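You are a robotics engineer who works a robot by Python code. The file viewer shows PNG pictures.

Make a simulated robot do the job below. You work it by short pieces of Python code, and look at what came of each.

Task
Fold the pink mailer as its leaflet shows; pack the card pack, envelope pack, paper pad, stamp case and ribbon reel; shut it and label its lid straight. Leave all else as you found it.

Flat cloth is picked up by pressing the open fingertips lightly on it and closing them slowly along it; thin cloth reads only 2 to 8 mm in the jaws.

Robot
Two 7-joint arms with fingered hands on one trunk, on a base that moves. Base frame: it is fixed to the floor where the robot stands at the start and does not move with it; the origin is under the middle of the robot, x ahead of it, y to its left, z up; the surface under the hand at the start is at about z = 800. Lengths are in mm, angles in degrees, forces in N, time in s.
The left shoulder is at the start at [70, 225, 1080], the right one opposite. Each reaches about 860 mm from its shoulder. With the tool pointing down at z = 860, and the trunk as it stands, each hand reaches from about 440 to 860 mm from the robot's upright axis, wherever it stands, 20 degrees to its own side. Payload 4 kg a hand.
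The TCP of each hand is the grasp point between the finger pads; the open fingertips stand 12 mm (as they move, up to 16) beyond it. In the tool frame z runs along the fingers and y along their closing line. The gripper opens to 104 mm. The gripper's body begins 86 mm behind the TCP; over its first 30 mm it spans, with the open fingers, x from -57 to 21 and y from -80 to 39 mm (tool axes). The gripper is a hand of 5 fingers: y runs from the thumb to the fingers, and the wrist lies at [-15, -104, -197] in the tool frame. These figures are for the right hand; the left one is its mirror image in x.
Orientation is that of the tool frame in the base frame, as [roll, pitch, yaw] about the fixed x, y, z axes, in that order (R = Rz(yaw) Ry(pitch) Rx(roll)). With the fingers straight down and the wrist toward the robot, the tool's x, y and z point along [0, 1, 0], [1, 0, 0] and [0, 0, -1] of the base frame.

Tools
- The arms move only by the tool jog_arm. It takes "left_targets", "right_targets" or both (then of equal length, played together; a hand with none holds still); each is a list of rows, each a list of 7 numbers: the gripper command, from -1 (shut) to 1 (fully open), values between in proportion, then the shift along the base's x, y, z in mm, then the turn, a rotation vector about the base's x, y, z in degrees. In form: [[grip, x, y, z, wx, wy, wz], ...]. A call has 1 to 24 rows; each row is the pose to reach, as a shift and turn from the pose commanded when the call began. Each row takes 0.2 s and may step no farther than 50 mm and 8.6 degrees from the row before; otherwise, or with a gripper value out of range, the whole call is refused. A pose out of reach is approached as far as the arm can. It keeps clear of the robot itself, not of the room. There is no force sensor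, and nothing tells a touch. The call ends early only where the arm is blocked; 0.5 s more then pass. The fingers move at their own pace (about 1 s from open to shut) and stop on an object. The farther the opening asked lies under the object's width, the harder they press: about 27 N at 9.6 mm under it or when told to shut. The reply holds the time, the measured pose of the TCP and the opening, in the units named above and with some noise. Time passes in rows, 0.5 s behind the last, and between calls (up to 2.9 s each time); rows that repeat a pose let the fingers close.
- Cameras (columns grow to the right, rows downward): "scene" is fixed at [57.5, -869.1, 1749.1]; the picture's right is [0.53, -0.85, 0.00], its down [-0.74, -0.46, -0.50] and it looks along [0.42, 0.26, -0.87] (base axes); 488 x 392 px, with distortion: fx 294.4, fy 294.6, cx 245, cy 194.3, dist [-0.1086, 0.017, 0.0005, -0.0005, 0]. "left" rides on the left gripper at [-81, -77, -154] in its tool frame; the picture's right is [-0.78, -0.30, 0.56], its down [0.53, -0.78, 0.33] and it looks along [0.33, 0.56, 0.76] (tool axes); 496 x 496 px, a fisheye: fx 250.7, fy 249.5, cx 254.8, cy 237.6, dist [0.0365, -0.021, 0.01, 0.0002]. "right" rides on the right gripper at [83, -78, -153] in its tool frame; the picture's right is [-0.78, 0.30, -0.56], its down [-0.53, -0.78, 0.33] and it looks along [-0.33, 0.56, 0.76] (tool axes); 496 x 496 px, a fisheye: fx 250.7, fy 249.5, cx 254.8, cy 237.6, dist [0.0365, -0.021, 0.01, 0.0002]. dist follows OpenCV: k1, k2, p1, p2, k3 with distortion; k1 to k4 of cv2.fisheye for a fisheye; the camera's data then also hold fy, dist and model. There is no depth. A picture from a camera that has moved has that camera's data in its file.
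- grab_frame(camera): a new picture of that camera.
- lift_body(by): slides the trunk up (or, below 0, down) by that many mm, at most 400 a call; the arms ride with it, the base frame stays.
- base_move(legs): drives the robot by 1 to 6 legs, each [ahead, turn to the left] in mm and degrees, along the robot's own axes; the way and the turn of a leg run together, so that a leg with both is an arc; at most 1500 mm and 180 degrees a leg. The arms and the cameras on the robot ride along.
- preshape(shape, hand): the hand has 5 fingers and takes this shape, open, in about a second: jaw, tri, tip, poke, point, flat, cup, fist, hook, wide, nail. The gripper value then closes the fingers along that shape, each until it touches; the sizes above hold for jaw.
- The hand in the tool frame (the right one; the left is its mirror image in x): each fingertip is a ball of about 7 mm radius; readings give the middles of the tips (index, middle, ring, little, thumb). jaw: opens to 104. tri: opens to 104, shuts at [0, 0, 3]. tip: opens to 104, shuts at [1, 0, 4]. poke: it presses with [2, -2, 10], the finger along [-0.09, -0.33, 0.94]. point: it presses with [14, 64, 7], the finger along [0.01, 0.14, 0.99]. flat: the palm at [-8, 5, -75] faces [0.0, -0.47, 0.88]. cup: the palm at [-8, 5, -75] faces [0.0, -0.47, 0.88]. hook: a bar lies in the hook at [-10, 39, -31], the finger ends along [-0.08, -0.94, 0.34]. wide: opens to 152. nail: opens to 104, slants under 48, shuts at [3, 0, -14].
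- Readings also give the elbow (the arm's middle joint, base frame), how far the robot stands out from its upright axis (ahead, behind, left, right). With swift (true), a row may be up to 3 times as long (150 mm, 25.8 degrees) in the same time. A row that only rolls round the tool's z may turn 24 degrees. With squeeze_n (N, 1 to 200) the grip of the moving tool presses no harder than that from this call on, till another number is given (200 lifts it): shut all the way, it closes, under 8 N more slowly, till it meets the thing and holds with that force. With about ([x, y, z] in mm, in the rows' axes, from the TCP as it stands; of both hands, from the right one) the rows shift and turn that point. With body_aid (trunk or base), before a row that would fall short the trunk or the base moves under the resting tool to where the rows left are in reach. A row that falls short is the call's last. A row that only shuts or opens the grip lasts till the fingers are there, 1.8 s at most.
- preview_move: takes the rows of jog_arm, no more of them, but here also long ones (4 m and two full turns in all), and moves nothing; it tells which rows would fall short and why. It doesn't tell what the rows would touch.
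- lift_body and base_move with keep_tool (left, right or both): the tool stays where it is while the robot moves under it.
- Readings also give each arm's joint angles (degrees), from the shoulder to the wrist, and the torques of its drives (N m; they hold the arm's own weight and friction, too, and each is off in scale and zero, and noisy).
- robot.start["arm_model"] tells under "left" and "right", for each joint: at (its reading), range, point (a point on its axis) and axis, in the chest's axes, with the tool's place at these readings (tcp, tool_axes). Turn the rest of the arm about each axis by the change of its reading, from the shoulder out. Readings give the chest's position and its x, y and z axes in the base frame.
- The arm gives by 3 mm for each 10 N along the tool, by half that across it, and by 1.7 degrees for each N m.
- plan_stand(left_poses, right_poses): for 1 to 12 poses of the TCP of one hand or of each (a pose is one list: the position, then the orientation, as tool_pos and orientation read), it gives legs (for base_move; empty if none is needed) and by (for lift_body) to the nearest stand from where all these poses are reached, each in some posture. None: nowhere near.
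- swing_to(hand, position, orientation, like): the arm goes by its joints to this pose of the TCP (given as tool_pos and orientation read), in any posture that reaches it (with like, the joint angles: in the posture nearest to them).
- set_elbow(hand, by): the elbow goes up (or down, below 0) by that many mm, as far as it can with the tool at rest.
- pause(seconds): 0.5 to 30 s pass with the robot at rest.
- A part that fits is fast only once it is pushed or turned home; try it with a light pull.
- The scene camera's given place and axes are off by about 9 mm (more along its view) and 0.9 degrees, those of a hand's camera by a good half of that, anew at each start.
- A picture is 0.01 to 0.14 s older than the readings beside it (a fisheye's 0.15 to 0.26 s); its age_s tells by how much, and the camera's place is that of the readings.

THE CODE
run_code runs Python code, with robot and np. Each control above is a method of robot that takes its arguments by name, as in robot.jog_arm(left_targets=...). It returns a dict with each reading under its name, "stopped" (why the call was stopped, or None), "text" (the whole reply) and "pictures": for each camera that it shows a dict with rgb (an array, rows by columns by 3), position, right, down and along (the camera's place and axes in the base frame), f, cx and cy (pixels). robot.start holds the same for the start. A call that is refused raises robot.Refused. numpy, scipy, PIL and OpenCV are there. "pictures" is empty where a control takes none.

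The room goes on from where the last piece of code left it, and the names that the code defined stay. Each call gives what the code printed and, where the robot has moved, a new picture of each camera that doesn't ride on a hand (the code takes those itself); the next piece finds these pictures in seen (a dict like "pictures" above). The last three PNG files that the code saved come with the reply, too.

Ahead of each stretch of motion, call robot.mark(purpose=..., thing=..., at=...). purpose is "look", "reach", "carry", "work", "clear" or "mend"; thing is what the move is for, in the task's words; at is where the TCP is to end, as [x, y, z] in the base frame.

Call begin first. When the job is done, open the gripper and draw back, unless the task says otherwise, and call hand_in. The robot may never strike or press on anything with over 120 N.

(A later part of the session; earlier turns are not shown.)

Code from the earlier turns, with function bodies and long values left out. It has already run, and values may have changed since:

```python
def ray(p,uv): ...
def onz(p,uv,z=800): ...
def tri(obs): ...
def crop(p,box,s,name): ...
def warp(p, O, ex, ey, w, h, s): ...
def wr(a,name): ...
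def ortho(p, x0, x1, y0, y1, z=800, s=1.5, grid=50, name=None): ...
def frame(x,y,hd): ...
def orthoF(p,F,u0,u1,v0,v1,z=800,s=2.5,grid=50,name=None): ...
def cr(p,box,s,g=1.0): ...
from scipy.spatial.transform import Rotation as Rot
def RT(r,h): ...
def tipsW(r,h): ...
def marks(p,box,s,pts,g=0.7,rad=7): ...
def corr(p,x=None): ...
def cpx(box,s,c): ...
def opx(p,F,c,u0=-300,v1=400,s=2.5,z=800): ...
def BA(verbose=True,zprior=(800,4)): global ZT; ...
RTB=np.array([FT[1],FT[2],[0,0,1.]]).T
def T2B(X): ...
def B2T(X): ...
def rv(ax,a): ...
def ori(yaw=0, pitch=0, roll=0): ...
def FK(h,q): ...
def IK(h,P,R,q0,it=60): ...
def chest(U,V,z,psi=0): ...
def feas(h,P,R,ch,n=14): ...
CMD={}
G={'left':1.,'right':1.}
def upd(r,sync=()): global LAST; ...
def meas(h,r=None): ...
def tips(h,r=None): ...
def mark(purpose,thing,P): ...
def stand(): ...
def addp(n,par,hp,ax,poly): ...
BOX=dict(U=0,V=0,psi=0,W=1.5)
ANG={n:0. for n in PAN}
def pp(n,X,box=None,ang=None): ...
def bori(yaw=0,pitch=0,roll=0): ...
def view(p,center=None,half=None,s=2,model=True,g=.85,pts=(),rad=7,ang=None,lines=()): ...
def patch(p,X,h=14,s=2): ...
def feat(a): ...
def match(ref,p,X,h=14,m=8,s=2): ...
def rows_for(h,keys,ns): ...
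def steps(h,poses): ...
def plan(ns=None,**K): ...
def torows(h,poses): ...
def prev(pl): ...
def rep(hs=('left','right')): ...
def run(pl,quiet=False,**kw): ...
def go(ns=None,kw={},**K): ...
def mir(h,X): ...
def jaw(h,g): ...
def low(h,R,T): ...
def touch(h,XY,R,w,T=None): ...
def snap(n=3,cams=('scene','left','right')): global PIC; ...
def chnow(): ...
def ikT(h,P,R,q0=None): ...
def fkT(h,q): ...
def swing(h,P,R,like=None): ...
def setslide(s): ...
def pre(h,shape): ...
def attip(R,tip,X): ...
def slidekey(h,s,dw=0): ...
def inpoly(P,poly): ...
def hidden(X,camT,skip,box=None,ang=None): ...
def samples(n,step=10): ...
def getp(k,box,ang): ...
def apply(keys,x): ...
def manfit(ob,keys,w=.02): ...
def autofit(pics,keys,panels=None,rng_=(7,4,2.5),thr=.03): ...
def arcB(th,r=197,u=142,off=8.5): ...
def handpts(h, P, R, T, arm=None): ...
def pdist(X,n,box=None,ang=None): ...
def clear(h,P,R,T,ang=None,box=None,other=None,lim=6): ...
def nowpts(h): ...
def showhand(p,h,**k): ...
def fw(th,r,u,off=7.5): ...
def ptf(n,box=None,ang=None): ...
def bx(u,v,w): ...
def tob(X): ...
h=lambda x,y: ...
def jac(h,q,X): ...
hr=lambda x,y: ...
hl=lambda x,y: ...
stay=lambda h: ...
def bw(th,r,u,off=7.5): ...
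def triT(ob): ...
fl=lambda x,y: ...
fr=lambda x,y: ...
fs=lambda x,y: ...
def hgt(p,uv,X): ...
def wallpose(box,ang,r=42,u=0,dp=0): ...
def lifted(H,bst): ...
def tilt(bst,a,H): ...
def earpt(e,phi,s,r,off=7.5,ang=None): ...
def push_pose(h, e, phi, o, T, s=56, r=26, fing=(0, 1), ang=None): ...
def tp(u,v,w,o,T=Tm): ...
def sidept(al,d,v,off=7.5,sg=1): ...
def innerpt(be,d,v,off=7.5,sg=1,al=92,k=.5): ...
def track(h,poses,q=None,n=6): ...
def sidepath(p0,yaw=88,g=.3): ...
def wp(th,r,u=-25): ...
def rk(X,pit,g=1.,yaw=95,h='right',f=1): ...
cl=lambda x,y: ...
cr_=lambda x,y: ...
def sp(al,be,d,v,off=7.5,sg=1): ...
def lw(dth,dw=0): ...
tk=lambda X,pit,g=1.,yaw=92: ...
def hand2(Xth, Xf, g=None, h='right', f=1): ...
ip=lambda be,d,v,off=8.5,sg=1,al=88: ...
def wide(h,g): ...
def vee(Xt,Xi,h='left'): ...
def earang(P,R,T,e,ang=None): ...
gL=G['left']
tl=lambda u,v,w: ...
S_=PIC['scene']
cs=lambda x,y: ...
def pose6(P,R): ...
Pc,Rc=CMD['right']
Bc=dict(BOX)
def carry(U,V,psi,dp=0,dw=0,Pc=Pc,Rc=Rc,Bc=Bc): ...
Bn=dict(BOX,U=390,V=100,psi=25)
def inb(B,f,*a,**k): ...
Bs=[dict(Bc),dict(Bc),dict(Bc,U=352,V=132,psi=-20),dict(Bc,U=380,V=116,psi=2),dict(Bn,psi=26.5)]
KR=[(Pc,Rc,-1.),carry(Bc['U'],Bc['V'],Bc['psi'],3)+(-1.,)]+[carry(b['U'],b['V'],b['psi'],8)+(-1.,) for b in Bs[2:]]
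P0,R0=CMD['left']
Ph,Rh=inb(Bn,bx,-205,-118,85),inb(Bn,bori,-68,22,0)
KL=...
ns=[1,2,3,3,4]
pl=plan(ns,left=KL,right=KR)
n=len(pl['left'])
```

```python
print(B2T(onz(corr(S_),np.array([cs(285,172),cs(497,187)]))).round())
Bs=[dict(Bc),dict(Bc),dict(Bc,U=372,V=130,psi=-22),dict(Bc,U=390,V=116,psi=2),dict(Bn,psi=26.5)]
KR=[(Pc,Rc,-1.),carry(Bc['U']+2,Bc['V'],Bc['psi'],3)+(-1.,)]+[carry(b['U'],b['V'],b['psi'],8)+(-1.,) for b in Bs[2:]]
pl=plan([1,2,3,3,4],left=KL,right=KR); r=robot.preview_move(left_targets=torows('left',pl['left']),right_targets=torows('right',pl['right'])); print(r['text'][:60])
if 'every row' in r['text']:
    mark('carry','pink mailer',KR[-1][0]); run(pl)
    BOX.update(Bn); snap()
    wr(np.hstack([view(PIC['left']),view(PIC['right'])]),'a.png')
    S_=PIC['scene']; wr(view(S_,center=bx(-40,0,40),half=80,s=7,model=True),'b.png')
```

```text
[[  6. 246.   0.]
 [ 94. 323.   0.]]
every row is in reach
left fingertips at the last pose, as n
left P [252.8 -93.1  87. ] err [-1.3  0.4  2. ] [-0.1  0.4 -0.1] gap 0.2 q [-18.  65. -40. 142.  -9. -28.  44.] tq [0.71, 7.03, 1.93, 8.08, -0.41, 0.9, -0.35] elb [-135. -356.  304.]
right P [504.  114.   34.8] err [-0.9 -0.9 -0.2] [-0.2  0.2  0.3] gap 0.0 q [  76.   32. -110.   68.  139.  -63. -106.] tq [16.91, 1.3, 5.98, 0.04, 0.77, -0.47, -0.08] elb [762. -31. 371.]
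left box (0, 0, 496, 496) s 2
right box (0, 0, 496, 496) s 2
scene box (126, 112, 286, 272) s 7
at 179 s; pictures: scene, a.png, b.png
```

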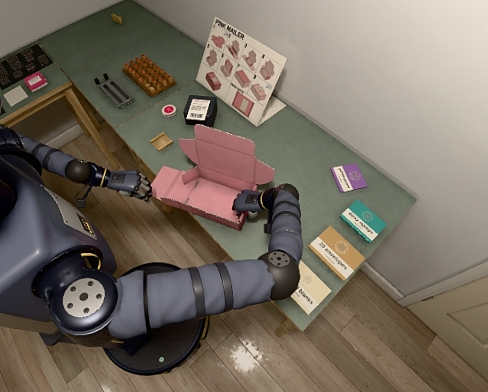

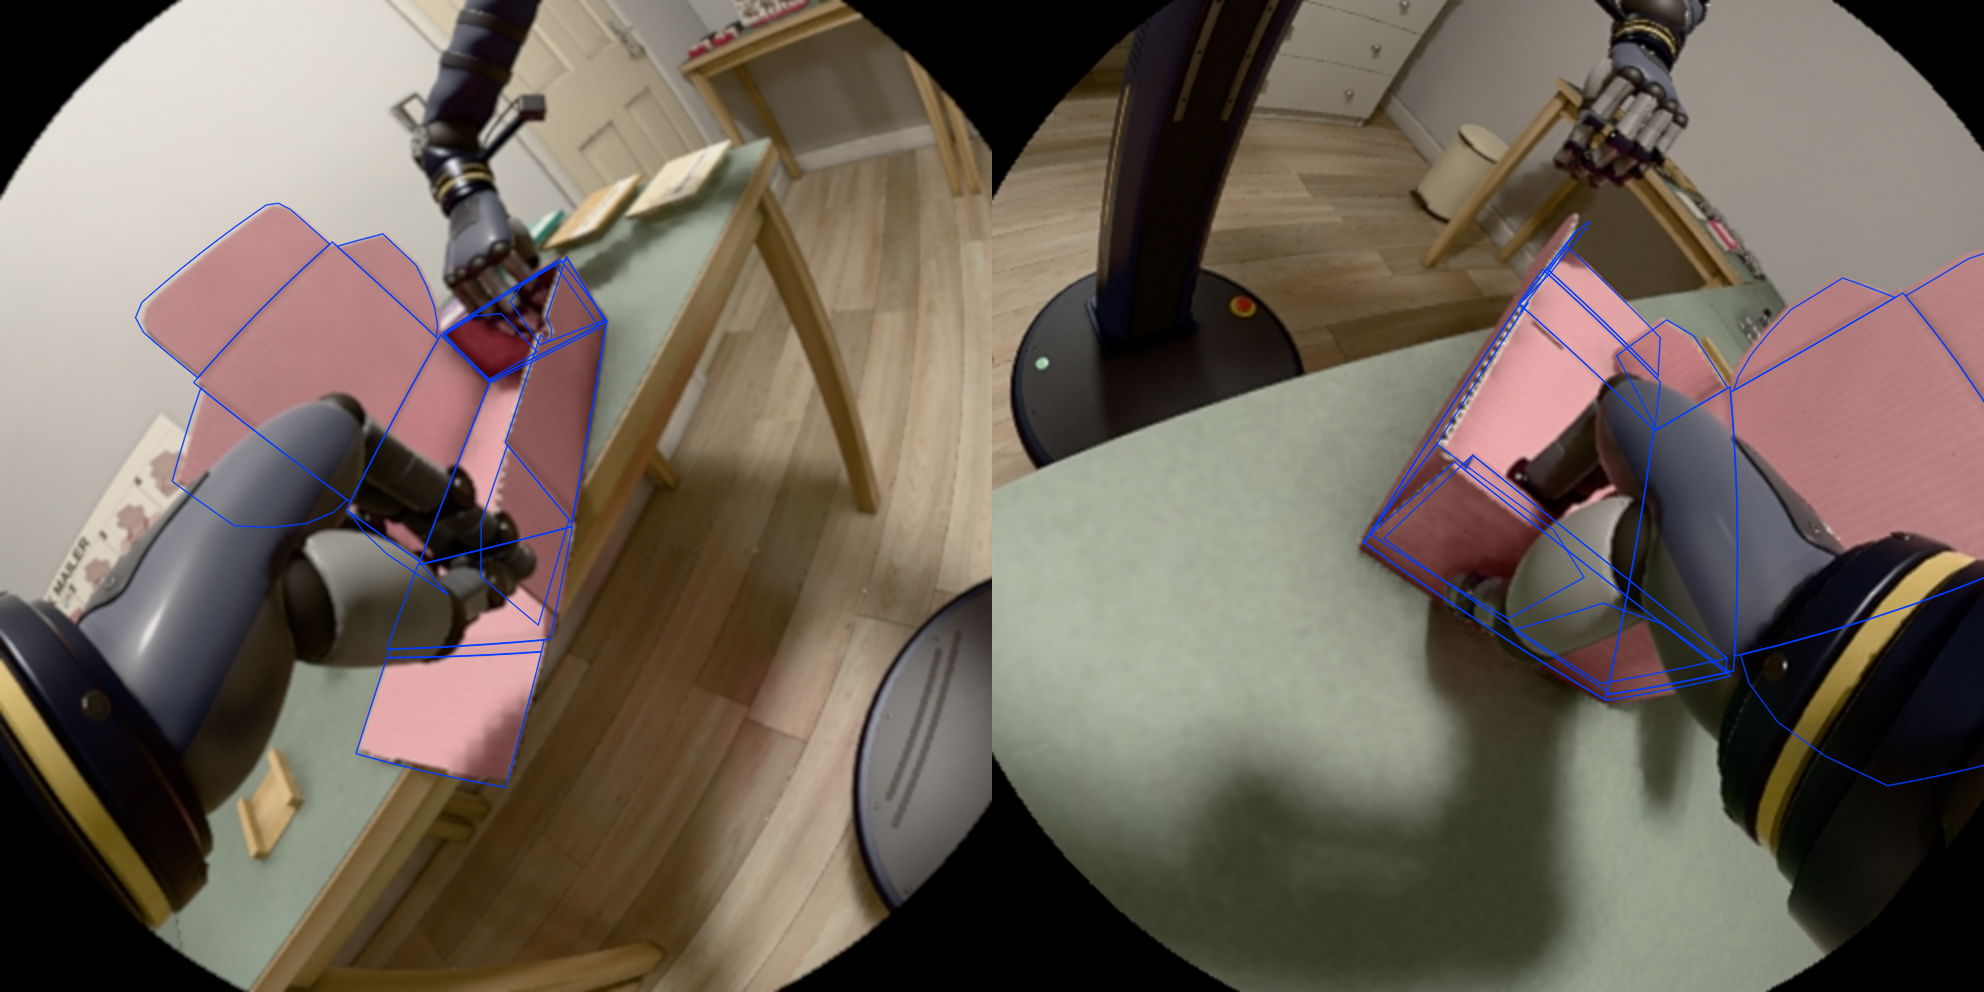

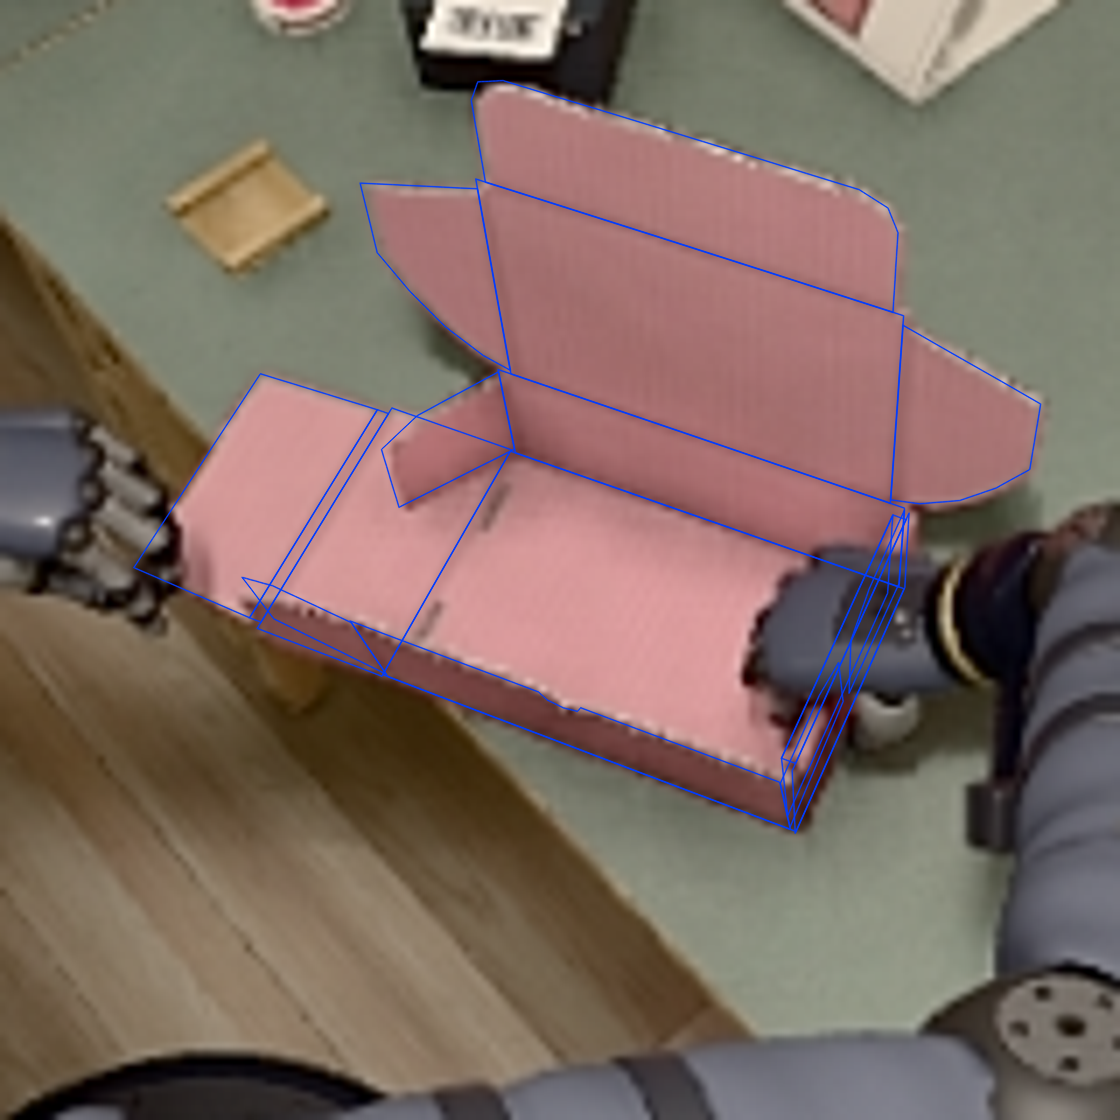

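```python
ANG.update(eFL=-4); autofit([PIC['scene'],PIC['left'],PIC['right']],['U','V','psi','B'],panels=['sL','iL','lid','tuck','wL','wR'],rng_=(6,4,2.5))
Pc2,Rc2=CMD['right']; print(tob(Pc2))
def toFront(p1,p2):
    return [(Pc2+[0,0,6],Rc2,-.3),(bx(108,-44,98),bori(84,p1,0),0),(bx(66,-74,118),bori(45,p2,0),0),(bx(14,-82,100),bori(3,2,0),-.1),(bx(10,-79,40),bori(0,5,0),-.3)]
for p1,p2 in [(0,-5),(-8,-14)]:
    K=toFront(p1,p2)
    for o in track('right',K): print('  ',*o)
    print(robot.preview_move(right_targets=torows('right',K))['text'].split('\n')[0][:200])
    Kt=K+[(np.array([420,60,60.]),ori(45,-15,0),0),(np.array([410,50,40.]),ori(62,-10,0),0)]
    print('branch test:',robot.preview_move(right_targets=torows('right',Kt))['text'].split('\n')[0][:200])
    pl=plan([2,2,3,3,2],right=K); print([clear('right',P,R,jaw('right',g_),lim=4) for P,R,g_ in pl['right']])
```

```text
{'U': 392.1, 'V': 95.6, 'psi': 24.0, 'B': 86.9} bias [-0.  -1.5  2.4] 212 med 0.48
[110.9 -28.2  35. ]
   [  76.   32. -110.   68.  139.  -64. -106.] 0.0 [763. -30. 376.]
   [  89.   41. -116.   89.  131.  -50.  -82.] 0.0 [803. -46. 436.]
   [ 122.   22. -146.  118.  147.    2.  -44.] 114.0 [717. -38. 598.]
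   [ 124.   -4. -146.  138.  163.   53.  -18.] 222.4 [568. -31. 619.]
   [  96.   16. -146.  126.  163.   63.  -50.] 120.8 [678.  10. 467.]
every row is in reach
branch test: every row is in reach
[{}, {}, {}, {}, {}, {}, {}, {}, {}, {}, {}, {}, {}, {}, {}, {}, {}, {}, {}, {}]
   [  76.   32. -110.   68.  139.  -64. -106.] 0.0 [763. -30. 376.]
   [  94.   37. -122.   92.  125.  -47.  -73.] 0.0 [786. -35. 459.]
   [ 115.   25. -146.  113.   93.  -19.    9.] 0.3 [732. -29. 565.]
   [  87.   36. -122.  129.   22.  -62.   93.] 0.0 [782. -33. 424.]
   [  76.   33. -123.  123.    8.  -64.  100.] 0.2 [768. -35. 371.]
every row is in reach
branch test: every row is in reach
[{}, {}, {}, {}, {}, {}, {}, {}, {}, {}, {}, {}, {}, {}, {}, {}, {}, {}, {}, {}]
at 179 s; pictures: scene
```

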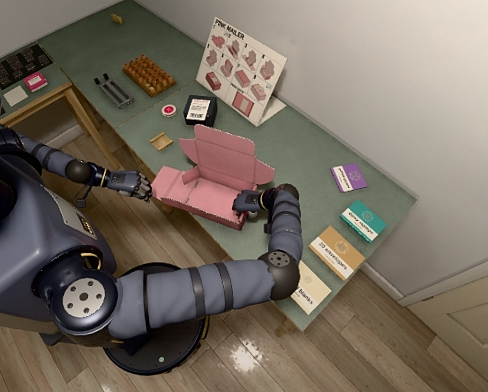

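```python
Tb=jaw('left',-1)
def lk(u,v,w,yaw,pit,g=-1.,f=1,T=None):
    R=bori(yaw,pit,0); T=wide('left',g) if T is None else T; return (attip(R,T[f],bx(u,v,w)),R,g)
def earang2(P,R,T,e,h='left'):
    X,r,l=handpts(h,P,R,T)
    for ph in range(170,-20,-1):
        d=pdist(X,e,None,dict(ANG,**{e:ph}))-r
        if d.min()<0: return ph,str(l[d.argmin()])
KE=[lk(-168,-116,44,-52,25),lk(-163,-72,42,-56,25),lk(-146,-42,42,-70,25),lk(-116,-28,42,-88,25),lk(-76,-26,42,-100,25)]
KB=[lk(-150,-22,46,-92,25),lk(-186,2,46,-80,25),lk(-160,24,42,-72,25),lk(-116,18,42,-78,25),lk(-74,16,42,-80,25)]
for P,R,g_ in KE+KB: print(tob(P).round(),earang2(P,R,Tb,'eFL'),earang2(P,R,Tb,'eBL'),{k:v for k,v in clear('left',P,R,Tb,lim=10).items() if k[0]!='e'})
print(robot.preview_move(left_targets=torows('left',KE+KB))['text'].split('\n')[0][:200])
for o in track('left',KE+KB): print('  ',*o)
```

```text
[-168. -130.   45.] (-11, 'f2') None {}
[-164.  -86.   43.] (35, 'f2') None {}
[-150.  -55.   43.] (71, 'f1') None {}
[-124.  -39.   43.] (112, 'f0') (90, 'f3') {}
[-86. -35.  43.] (147, 'f0') None {}
[-158.  -33.   47.] (69, 'f1') None {}
[-192.  -10.   47.] None None {}
[-164.   11.   43.] None (63, 'f0') {}
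[-122.    6.   43.] None (105, 'f2') {}
[-80.   4.  43.] (100, 'th') (148, 'f3') {}
every row is in reach
   [-29.  40. -38. 135. -30. -34.  45.] 0.0 [ -44. -437.  214.]
   [-17.  46. -40. 131. -18. -31.  44.] 0.0 [ -72. -382.  219.]
   [  5.  56. -54. 124.   2. -20.  37.] 0.0 [-110. -297.  256.]
   [ 49.  58. -95. 114.  28.  -3.  23.] 0.0 [-115. -184.  321.]
   [  73.   46. -120.  105.   31.    9.   29.] 0.0 [-73. -99. 368.]
   [  65.   61. -114.  113.   30.    7.   23.] 0.3 [-127. -173.  368.]
   [ 39.  69. -86. 116.  35.   1.  16.] 0.1 [-145. -240.  343.]
   [ 19.  61. -60. 115.  29. -11.  18.] 0.0 [-124. -261.  286.]
   [ 33.  56. -74. 112.  36. -10.  13.] 0.2 [-109. -214.  285.]
   [ 37.  50. -76. 109.  37. -13.  13.] 0.1 [ -85. -186.  270.]
at 179 s; pictures: scene
```

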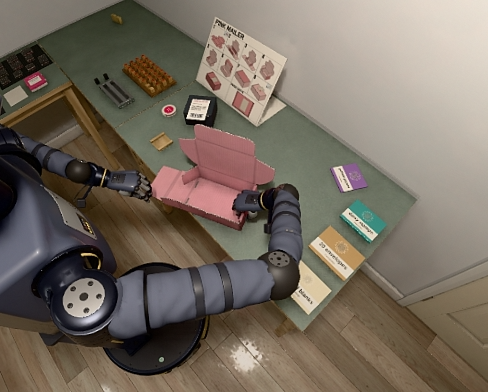

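```python
K=toFront(-4,-10); K[3]=(bx(14,-81,100),bori(3,3,0),-.1); K[4]=(bx(10,-76,41),bori(0,6,0),-.35)
k0=lk(-168,-120,50,-50,14)
KL=[stay('left'),stay('left'),(CMD['left'][0]*.5+k0[0]*.5,bori(-60,19,0),-1.),k0,k0]
pl=plan([2,2,3,3,2],left=KL,right=K); r=robot.preview_move(left_targets=torows('left',pl['left']),right_targets=torows('right',pl['right'])); print(r['text'][:200])
print([clear('left',P,R,Tb,lim=8) for P,R,g_ in pl['left']][-8:])
if 'every row' in r['text']:
    mark('reach','pink mailer front wall',K[-1][0]); run(pl)
    r=upd(robot.jog_arm(right_targets=[[-1,0,0,0,0,0,0]])); G['right']=-1.; print(r['right_finger_gap'],r['right_fingertips'])
    mark('work','pink mailer front wall',bx(10,-72,35))
    go([3],right=[(bx(10,-71.5,35),bori(0,-10,0),-1.)])
    ANG.update(F=89); snap()
    autofit([PIC['scene'],PIC['left'],PIC['right']],['U','V','psi','B'],panels=['sL','iL','lid','tuck','wL','wR'],rng_=(6,4,2.5))
    wr(np.hstack([view(PIC['left']),view(PIC['right'])]),'a.png')
```

```text
every row is in reach
left fingertips at the last pose, as now bent (base frame): [[266.0, -385.0, 850.0], [277.0, -372.0, 851.0], [287.0, -358.0, 853.0], [296.0, -346.0, 866.0], [269.0, -377.0, 852.0
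[{}, {}, {}, {}, {'eFL:f3': 8.0}, {'eFL:f3': 7.8}, {'eFL:f3': 7.8}, {'eFL:f3': 7.8}]
left P [293.1 -94.1  52. ] err [-0.6 -0.  -0.2] [-0.  -0.1  0. ] gap 0.2 q [-17.  42. -47. 140. -18. -55.  41.] tq [-1.08, 3.03, 0.72, 8.82, -0.66, 0.93, -0.36] elb [ -50. -387.  201.]
right P [430.5  30.3  41.7] err [-1.6  0.1  0.7] [ 0.  -0.  -0.2] gap 33.9 q [  66.   37. -112.  123.    7.  -65.   90.] tq [11.48, 0.97, 5.0, 3.46, -0.93, -0.19, -0.01] elb [786. -57. 334.]
0.1 [[5.9, -0.1, 3.6], [-11.2, 0.8, 2.1], [-26.6, 0.9, -0.3], [-42.0, 1.2, -11.0], [1.3, -11.2, 0.3]]
left P [293.4 -95.5  52. ] err [-0.3 -1.5 -0.2] [-0.  -0.1  0. ] gap 0.2 q [-17.  41. -47. 140. -18. -54.  41.] tq [-0.66, 3.04, 0.79, 9.12, -0.59, 0.83, -0.39] elb [ -48. -388.  200.]
right P [430.8  34.3  38.6] err [ 0.6 -0.   3.6] [0.1 0.4 0.1] gap 0.1 q [  74.   32. -111.  115.   35.  -62.   79.] tq [10.32, 1.46, 3.39, 1.1, -0.29, -0.36, -0.05] elb [764. -30. 363.]
{'U': 398.6, 'V': 94.0, 'psi': 22.2, 'B': 88.4} bias [-0.1 -1.   0.1] 198 med 0.44
left box (0, 0, 496, 496) s 2
right box (0, 0, 496, 496) s 2
at 187 s; pictures: scene, a.png
```

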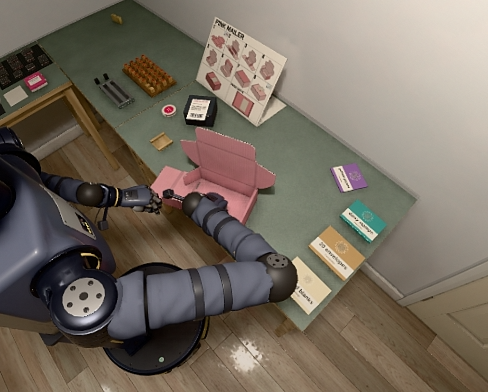

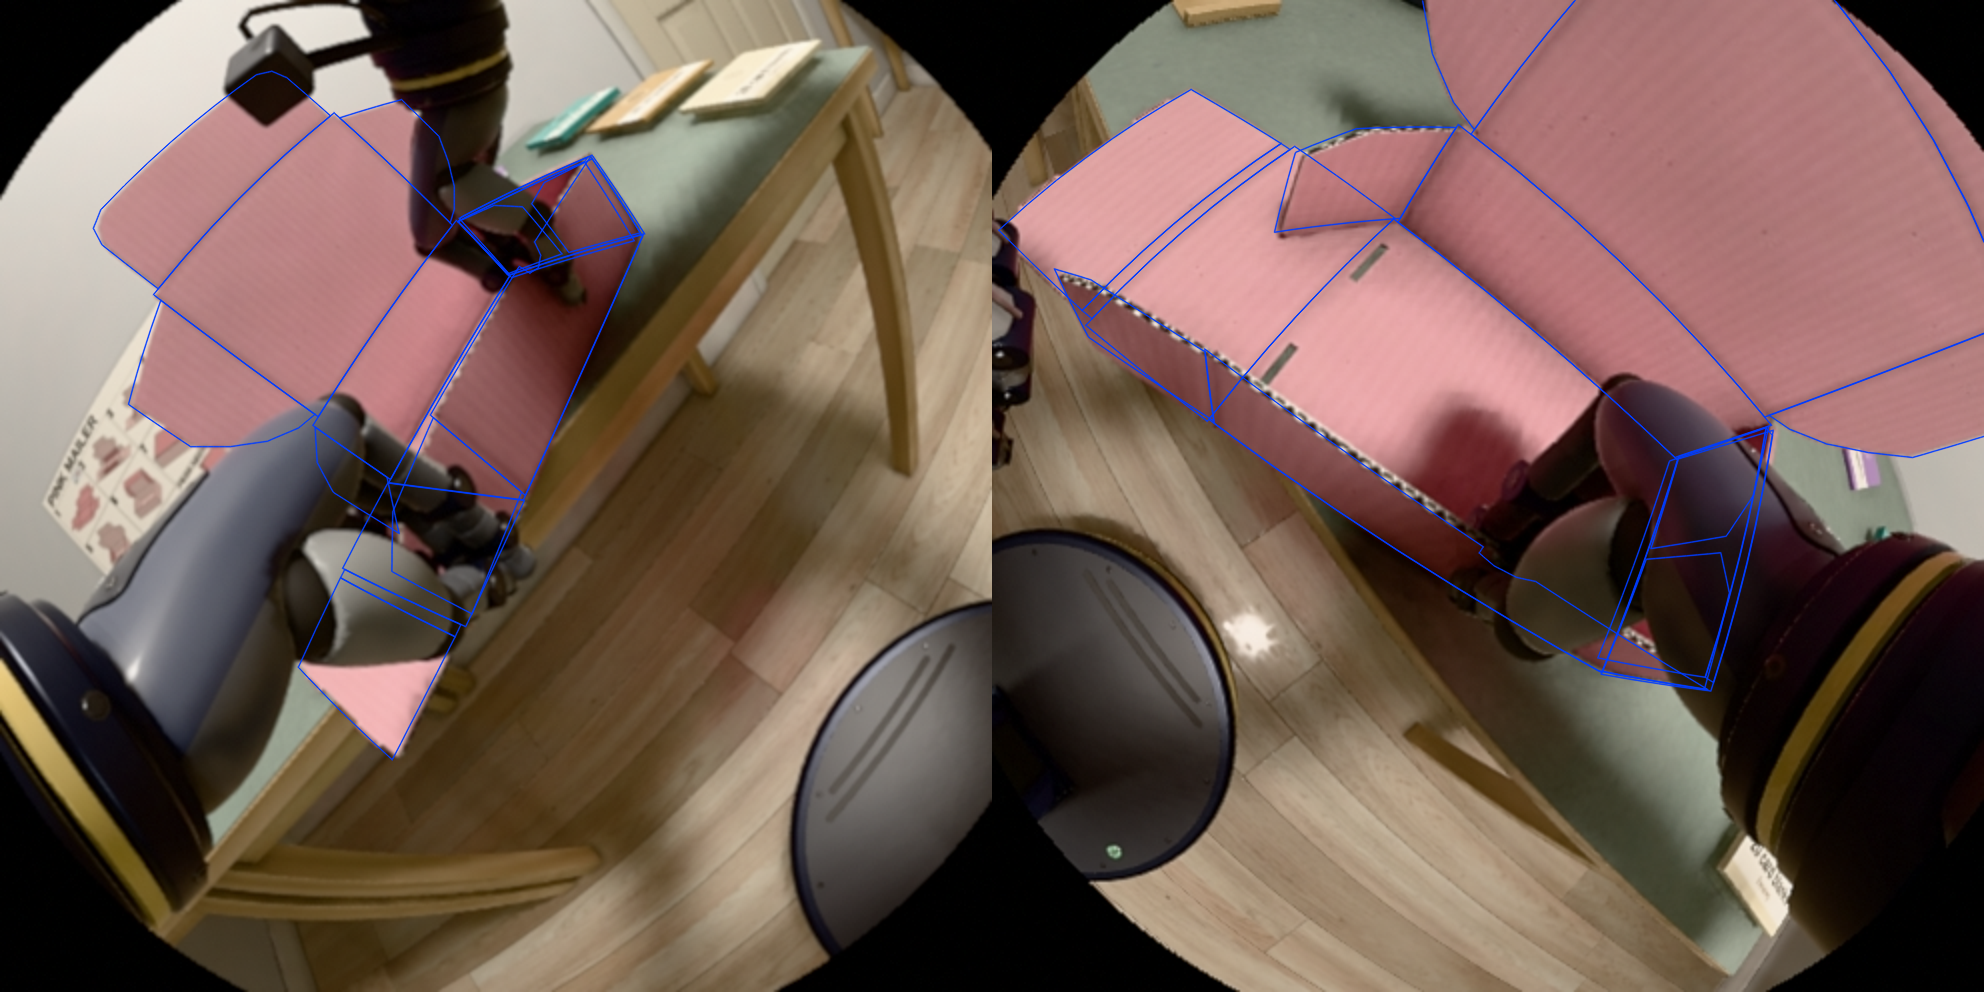

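```python
ANG.update(F=89.5,B=88)
KE=[lk(-163,-74,48,-56,13),lk(-147,-42,48,-70,12),lk(-119,-28,48,-86,11),lk(-84,-25,48,-96,10)]
KB=[lk(-150,-22,50,-92,11),lk(-188,0,50,-82,12),lk(-164,22,48,-74,12),lk(-120,18,48,-78,11),lk(-81,15,48,-80,10)]
Pr,Rr_=CMD['right']; Rp=(Pr+[0,0,-2.5],Rr_,-1.); oth=nowpts('right')
for P,R,g_ in KE+KB: print(tob(P).round(),earang2(P,R,Tb,'eFL'),earang2(P,R,Tb,'eBL'),{k:v for k,v in clear('left',P,R,Tb,other=oth,lim=10).items() if k[0]!='e'})
for o in track('left',KE+KB): print('  ',*o)
pl=plan([2,2,2,2],left=KE,right=[Rp]*4); r=robot.preview_move(left_targets=torows('left',pl['left'])); print(r['text'][:60])
```

```text
[-163.  -87.   50.] (31, 'f2') None {'hands': (82, 'palm')}
[-150.  -55.   50.] (73, 'f1') None {'hands': (87, 'palm')}
[-126.  -40.   51.] (122, 'f0') (88, 'f3') {'hands': (72, 'f1')}
[-93. -35.  51.] (152, 'f0') (115, 'f3') {'hands': (38, 'f1')}
[-158.  -33.   53.] (71, 'f1') None {'hands': (101, 'palm')}
[-194.  -12.   52.] None None {'hands': (136, 'palm')}
[-168.    9.   50.] None (58, 'f1') {'hands': (122, 'f0')}
[-125.    6.   51.] (95, 'f0') (108, 'f2') {'hands': (79, 'f0')}
[-87.   3.  51.] (106, 'th') (148, 'f3') {'hands': (43, 'f0')}
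   [ -4.  48. -47. 135.   1. -50.  35.] 0.0 [ -77. -327.  218.]
   [ 14.  53. -55. 128.  25. -40.  19.] 0.0 [ -98. -264.  249.]
   [ 32.  52. -67. 119.  53. -36.  -6.] 0.0 [ -94. -203.  272.]
   [ 40.  46. -72. 111.  68. -39. -21.] 0.2 [ -70. -162.  270.]
   [ 36.  58. -70. 117.  71. -32. -24.] 0.2 [-115. -208.  301.]
   [ 31.  65. -67. 119.  65. -26. -14.] 0.2 [-135. -238.  320.]
   [ 27.  58. -61. 118.  49. -31.   3.] 0.2 [-117. -231.  289.]
   [ 32.  51. -63. 114.  50. -36.   0.] 0.1 [ -90. -199.  267.]
   [ 35.  44. -65. 111.  49. -41.   0.] 0.1 [ -61. -173.  251.]
every row is in reach
left fingertips at the last pose, as n
at 187 s; pictures: scene
```

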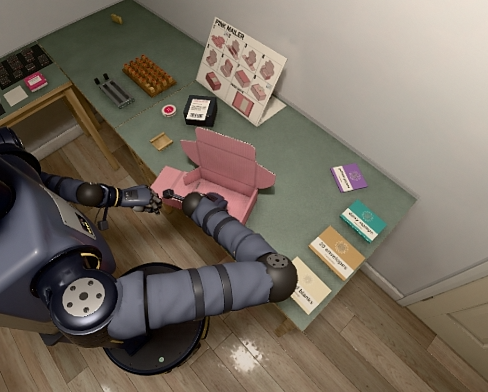

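```python
KE[-1]=lk(-90,-22,48,-96,10); KB[-1]=lk(-87,13,48,-80,10)
print(earang2(*KE[-1][:2],Tb,'eFL'),earang2(*KB[-1][:2],Tb,'eBL'))
mark('work','pink mailer front left ear',KE[-1][0]); go([2,2,2,2],left=KE,right=[Rp]*4)
ANG.update(eFL=140); snap()
wr(np.hstack([view(PIC['left']),view(PIC['right'])]),'a.png')
```

```text
(146, 'f0') (142, 'f3')
left P [318.9  25.   49.7] err [-0.5 -2.  -1. ] [ 0.3 -0.  -0.3] gap 0.2 q [ 40.  47. -71. 111.  69. -39. -23.] tq [9.23, 1.88, 4.85, 6.45, 0.18, 0.95, -0.27] elb [ -78. -166.  269.]
right P [428.9  34.1  39.1] err [-1.3 -0.2  6.6] [0.1 0.4 0. ] gap 0.1 q [  74.   32. -111.  115.   35.  -62.   79.] tq [8.86, 0.64, 1.85, 0.77, 0.02, 0.05, -0.15] elb [763. -34. 364.]
left box (0, 0, 496, 496) s 2
right box (0, 0, 496, 496) s 2
at 189 s; pictures: scene, a.png
```

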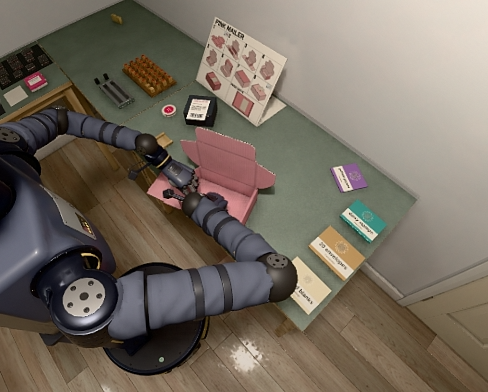

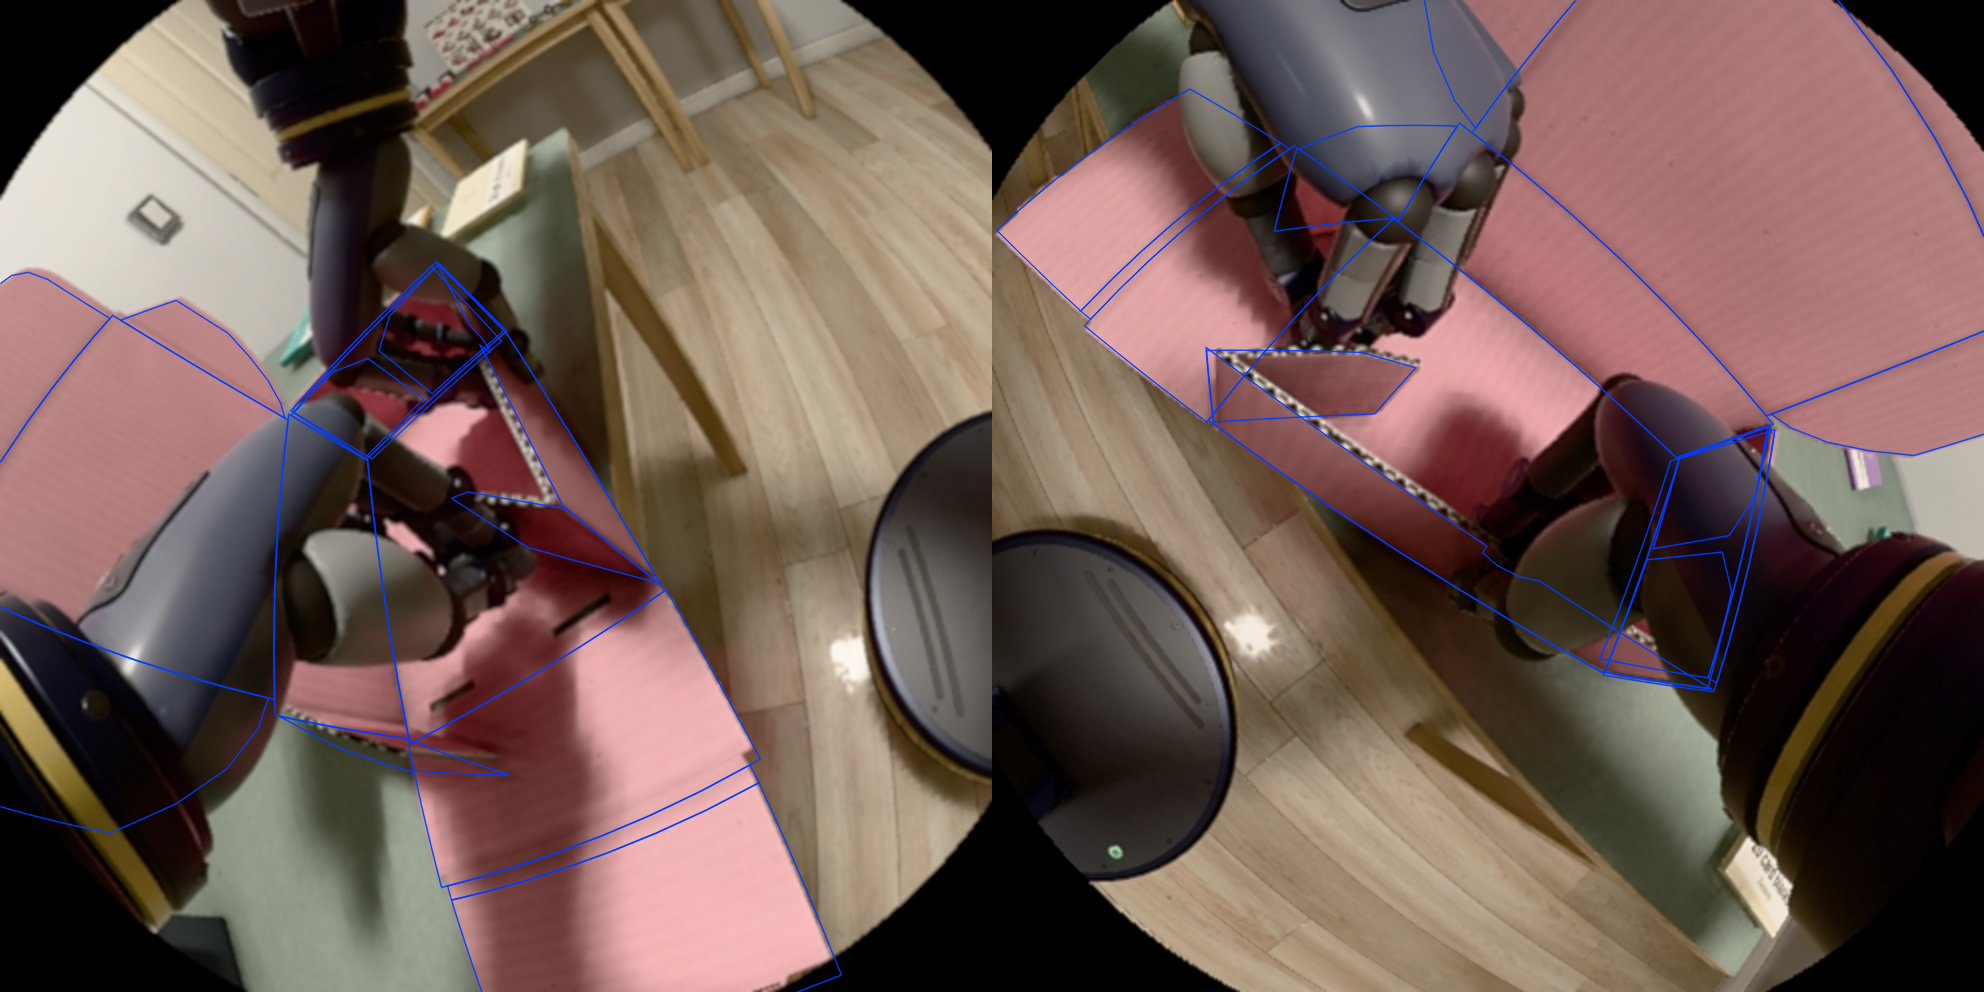

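```python
k=lk(-83,-33,48,-98,10)
mark('work','pink mailer front left ear',k[0]); go([2],left=[k])
ANG.update(eFL=155); snap()
wr(np.hstack([view(PIC['left']),view(PIC['right'])]),'a.png')
```

```text
left P [330.1  19.2  51.1] err [ 0.5 -0.4  0.4] [ 0.3 -0.   0.1] gap 0.2 q [ 40.  46. -72. 112.  68. -39. -23.] tq [9.21, 1.75, 4.6, 7.02, 0.26, 1.06, -0.29] elb [ -70. -162.  271.]
right P [429.   34.3  39.1] err [-1.3 -0.1  6.6] [0.1 0.4 0.1] gap 0.1 q [  74.   32. -111.  115.   35.  -62.   79.] tq [9.12, 0.75, 2.0, 0.65, 0.05, -0.03, -0.11] elb [763. -34. 364.]
left box (0, 0, 496, 496) s 2
right box (0, 0, 496, 496) s 2
at 189 s; pictures: scene, a.png
```

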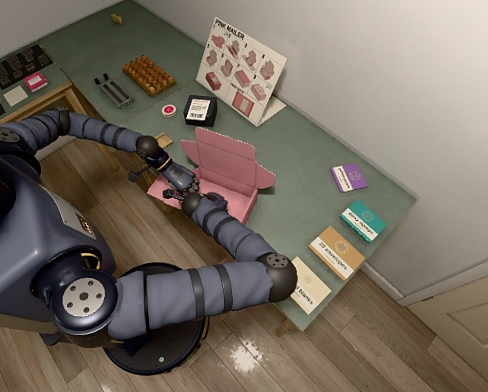

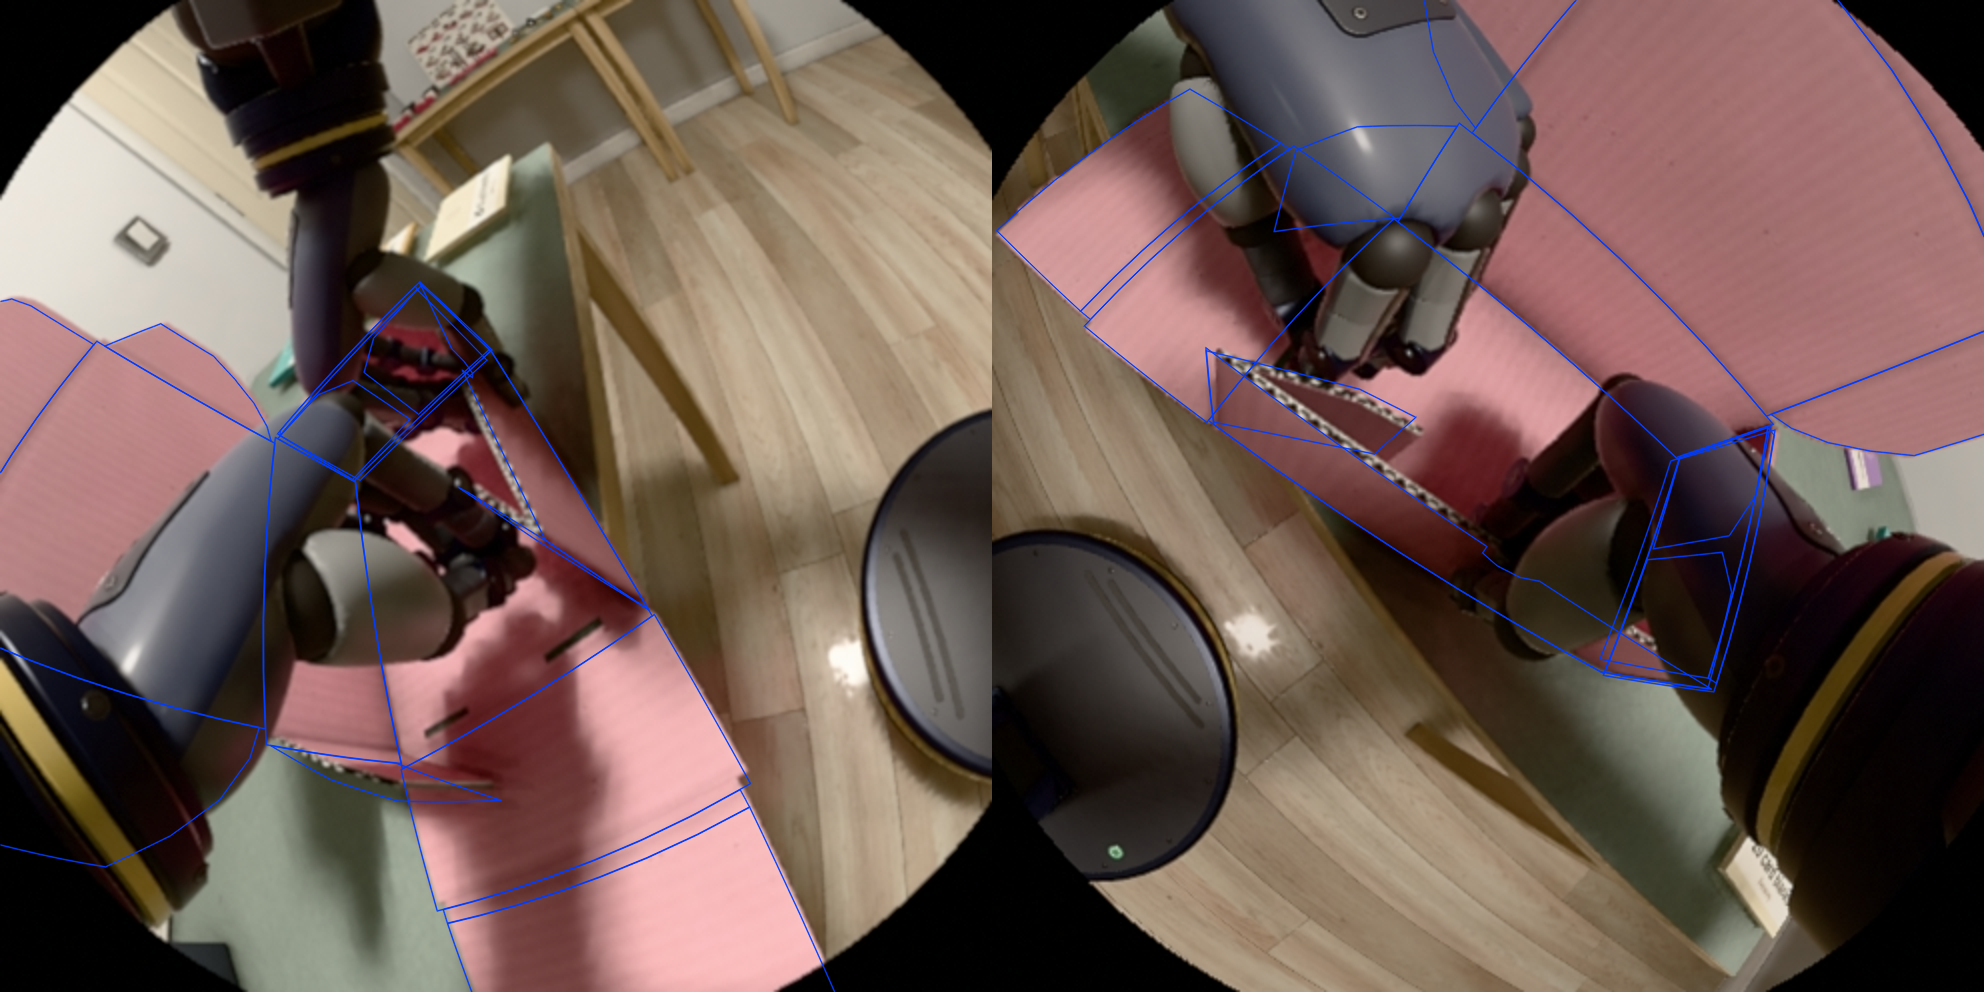

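```python
def lkr(u,v,w,yaw,pit,rol,g=-1.,f=1):
    R=bori(yaw,pit,rol); return (attip(R,wide('left',g)[f],bx(u,v,w)),R,g)
KB=[lk(-80,-42,48,-98,10),lk(-112,-24,49,-95,10),lk(-155,-18,50,-90,11),lk(-188,2,48,-82,12),lkr(-164,22,44,-74,12,3),lkr(-120,18,40,-78,11,7),lkr(-84,16,36,-80,10,11),lkr(-66,31,34,-80,10,14)]
ANG.update(eFL=85)
for P,R,g_ in KB: print(tob(P).round(),earang2(P,R,Tb,'eFL'),earang2(P,R,Tb,'eBL'),{k:v for k,v in clear('left',P,R,Tb,other=oth,lim=14).items() if k[0]!='e'})
for o in track('left',KB): print('  ',*o)
pl=plan([2,2,1,1,2,2,2,2],left=KB); r=robot.preview_move(left_targets=torows('left',pl['left'])); print(r['text'][:60])
```

```text
[-89. -52.  51.] (170, 'f0') None {'F:f0': 2.6, 'hands': (31, 'f2')}
[-121.  -34.   52.] (126, 'f0') (98, 'f3') {'hands': (64, 'f1')}
[-163.  -29.   53.] (66, 'f1') None {'hands': (106, 'palm')}
[-194.  -10.   50.] None None {'hands': (138, 'palm')}
[-168.    9.   46.] None (61, 'f1') {'hands': (121, 'f0')}
[-125.    5.   41.] (102, 'f0') (113, 'f2') {'hands': (79, 'f0')}
[-89.   3.  37.] (105, 'th') (145, 'f3') {'hands': (43, 'palm')}
[-71.  18.  34.] None (166, 'f3') {'B:f3': 11.5, 'lid:f3': 11.6, 'hands': (28, 'palm')}
   [ 39.  45. -72. 113.  66. -40. -21.] 0.0 [ -67. -163.  266.]
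   [ 38.  51. -71. 114.  69. -37. -23.] 0.1 [ -89. -180.  281.]
   [ 35.  59. -69. 118.  69. -32. -22.] 0.1 [-118. -213.  302.]
   [ 30.  64. -67. 118.  65. -26. -15.] 0.1 [-134. -238.  318.]
   [ 24.  57. -59. 119.  41. -32.   6.] 0.0 [-113. -238.  279.]
   [ 26.  49. -60. 117.  35. -39.   5.] 0.1 [ -81. -214.  248.]
   [ 27.  41. -61. 114.  28. -44.   5.] 0.1 [ -50. -197.  225.]
   [ 28.  37. -62. 111.  25. -45.   5.] 0.0 [ -32. -186.  216.]
every row is in reach
left fingertips at the last pose, as n
at 189 s; pictures: scene
```

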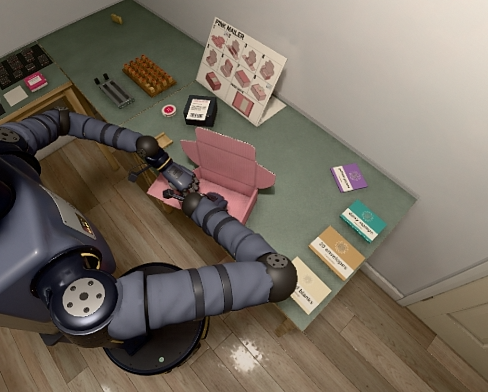

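```python
KB[0]=lk(-81,-40,48,-98,10); KB[5]=lkr(-120,22,40,-78,11,7); KB[6]=lkr(-88,20,36,-80,10,11)
mark('work','pink mailer back left ear',KB[-1][0]); go([2,2,1,1,2,2,2,2],left=KB)
ANG.update(eBL=165); snap()
wr(np.hstack([view(PIC['left']),view(PIC['right'])]),'a.png')
```

```text
left P [325.8  84.9  35.9] err [-0.2  0.8  1.9] [0.2 0.1 0.2] gap 0.2 q [ 29.  38. -62. 111.  24. -45.   6.] tq [8.89, 1.71, 4.31, 6.34, -0.44, 1.05, -0.38] elb [ -33. -185.  216.]
right P [428.8  34.1  39. ] err [-1.4 -0.2  6.5] [0.1 0.4 0. ] gap 0.1 q [  74.   32. -111.  115.   35.  -62.   79.] tq [9.28, 0.92, 1.81, 0.77, 0.07, -0.16, -0.09] elb [760. -31. 361.]
left box (0, 0, 496, 496) s 2
right box (0, 0, 496, 496) s 2
at 193 s; pictures: scene, a.png
```

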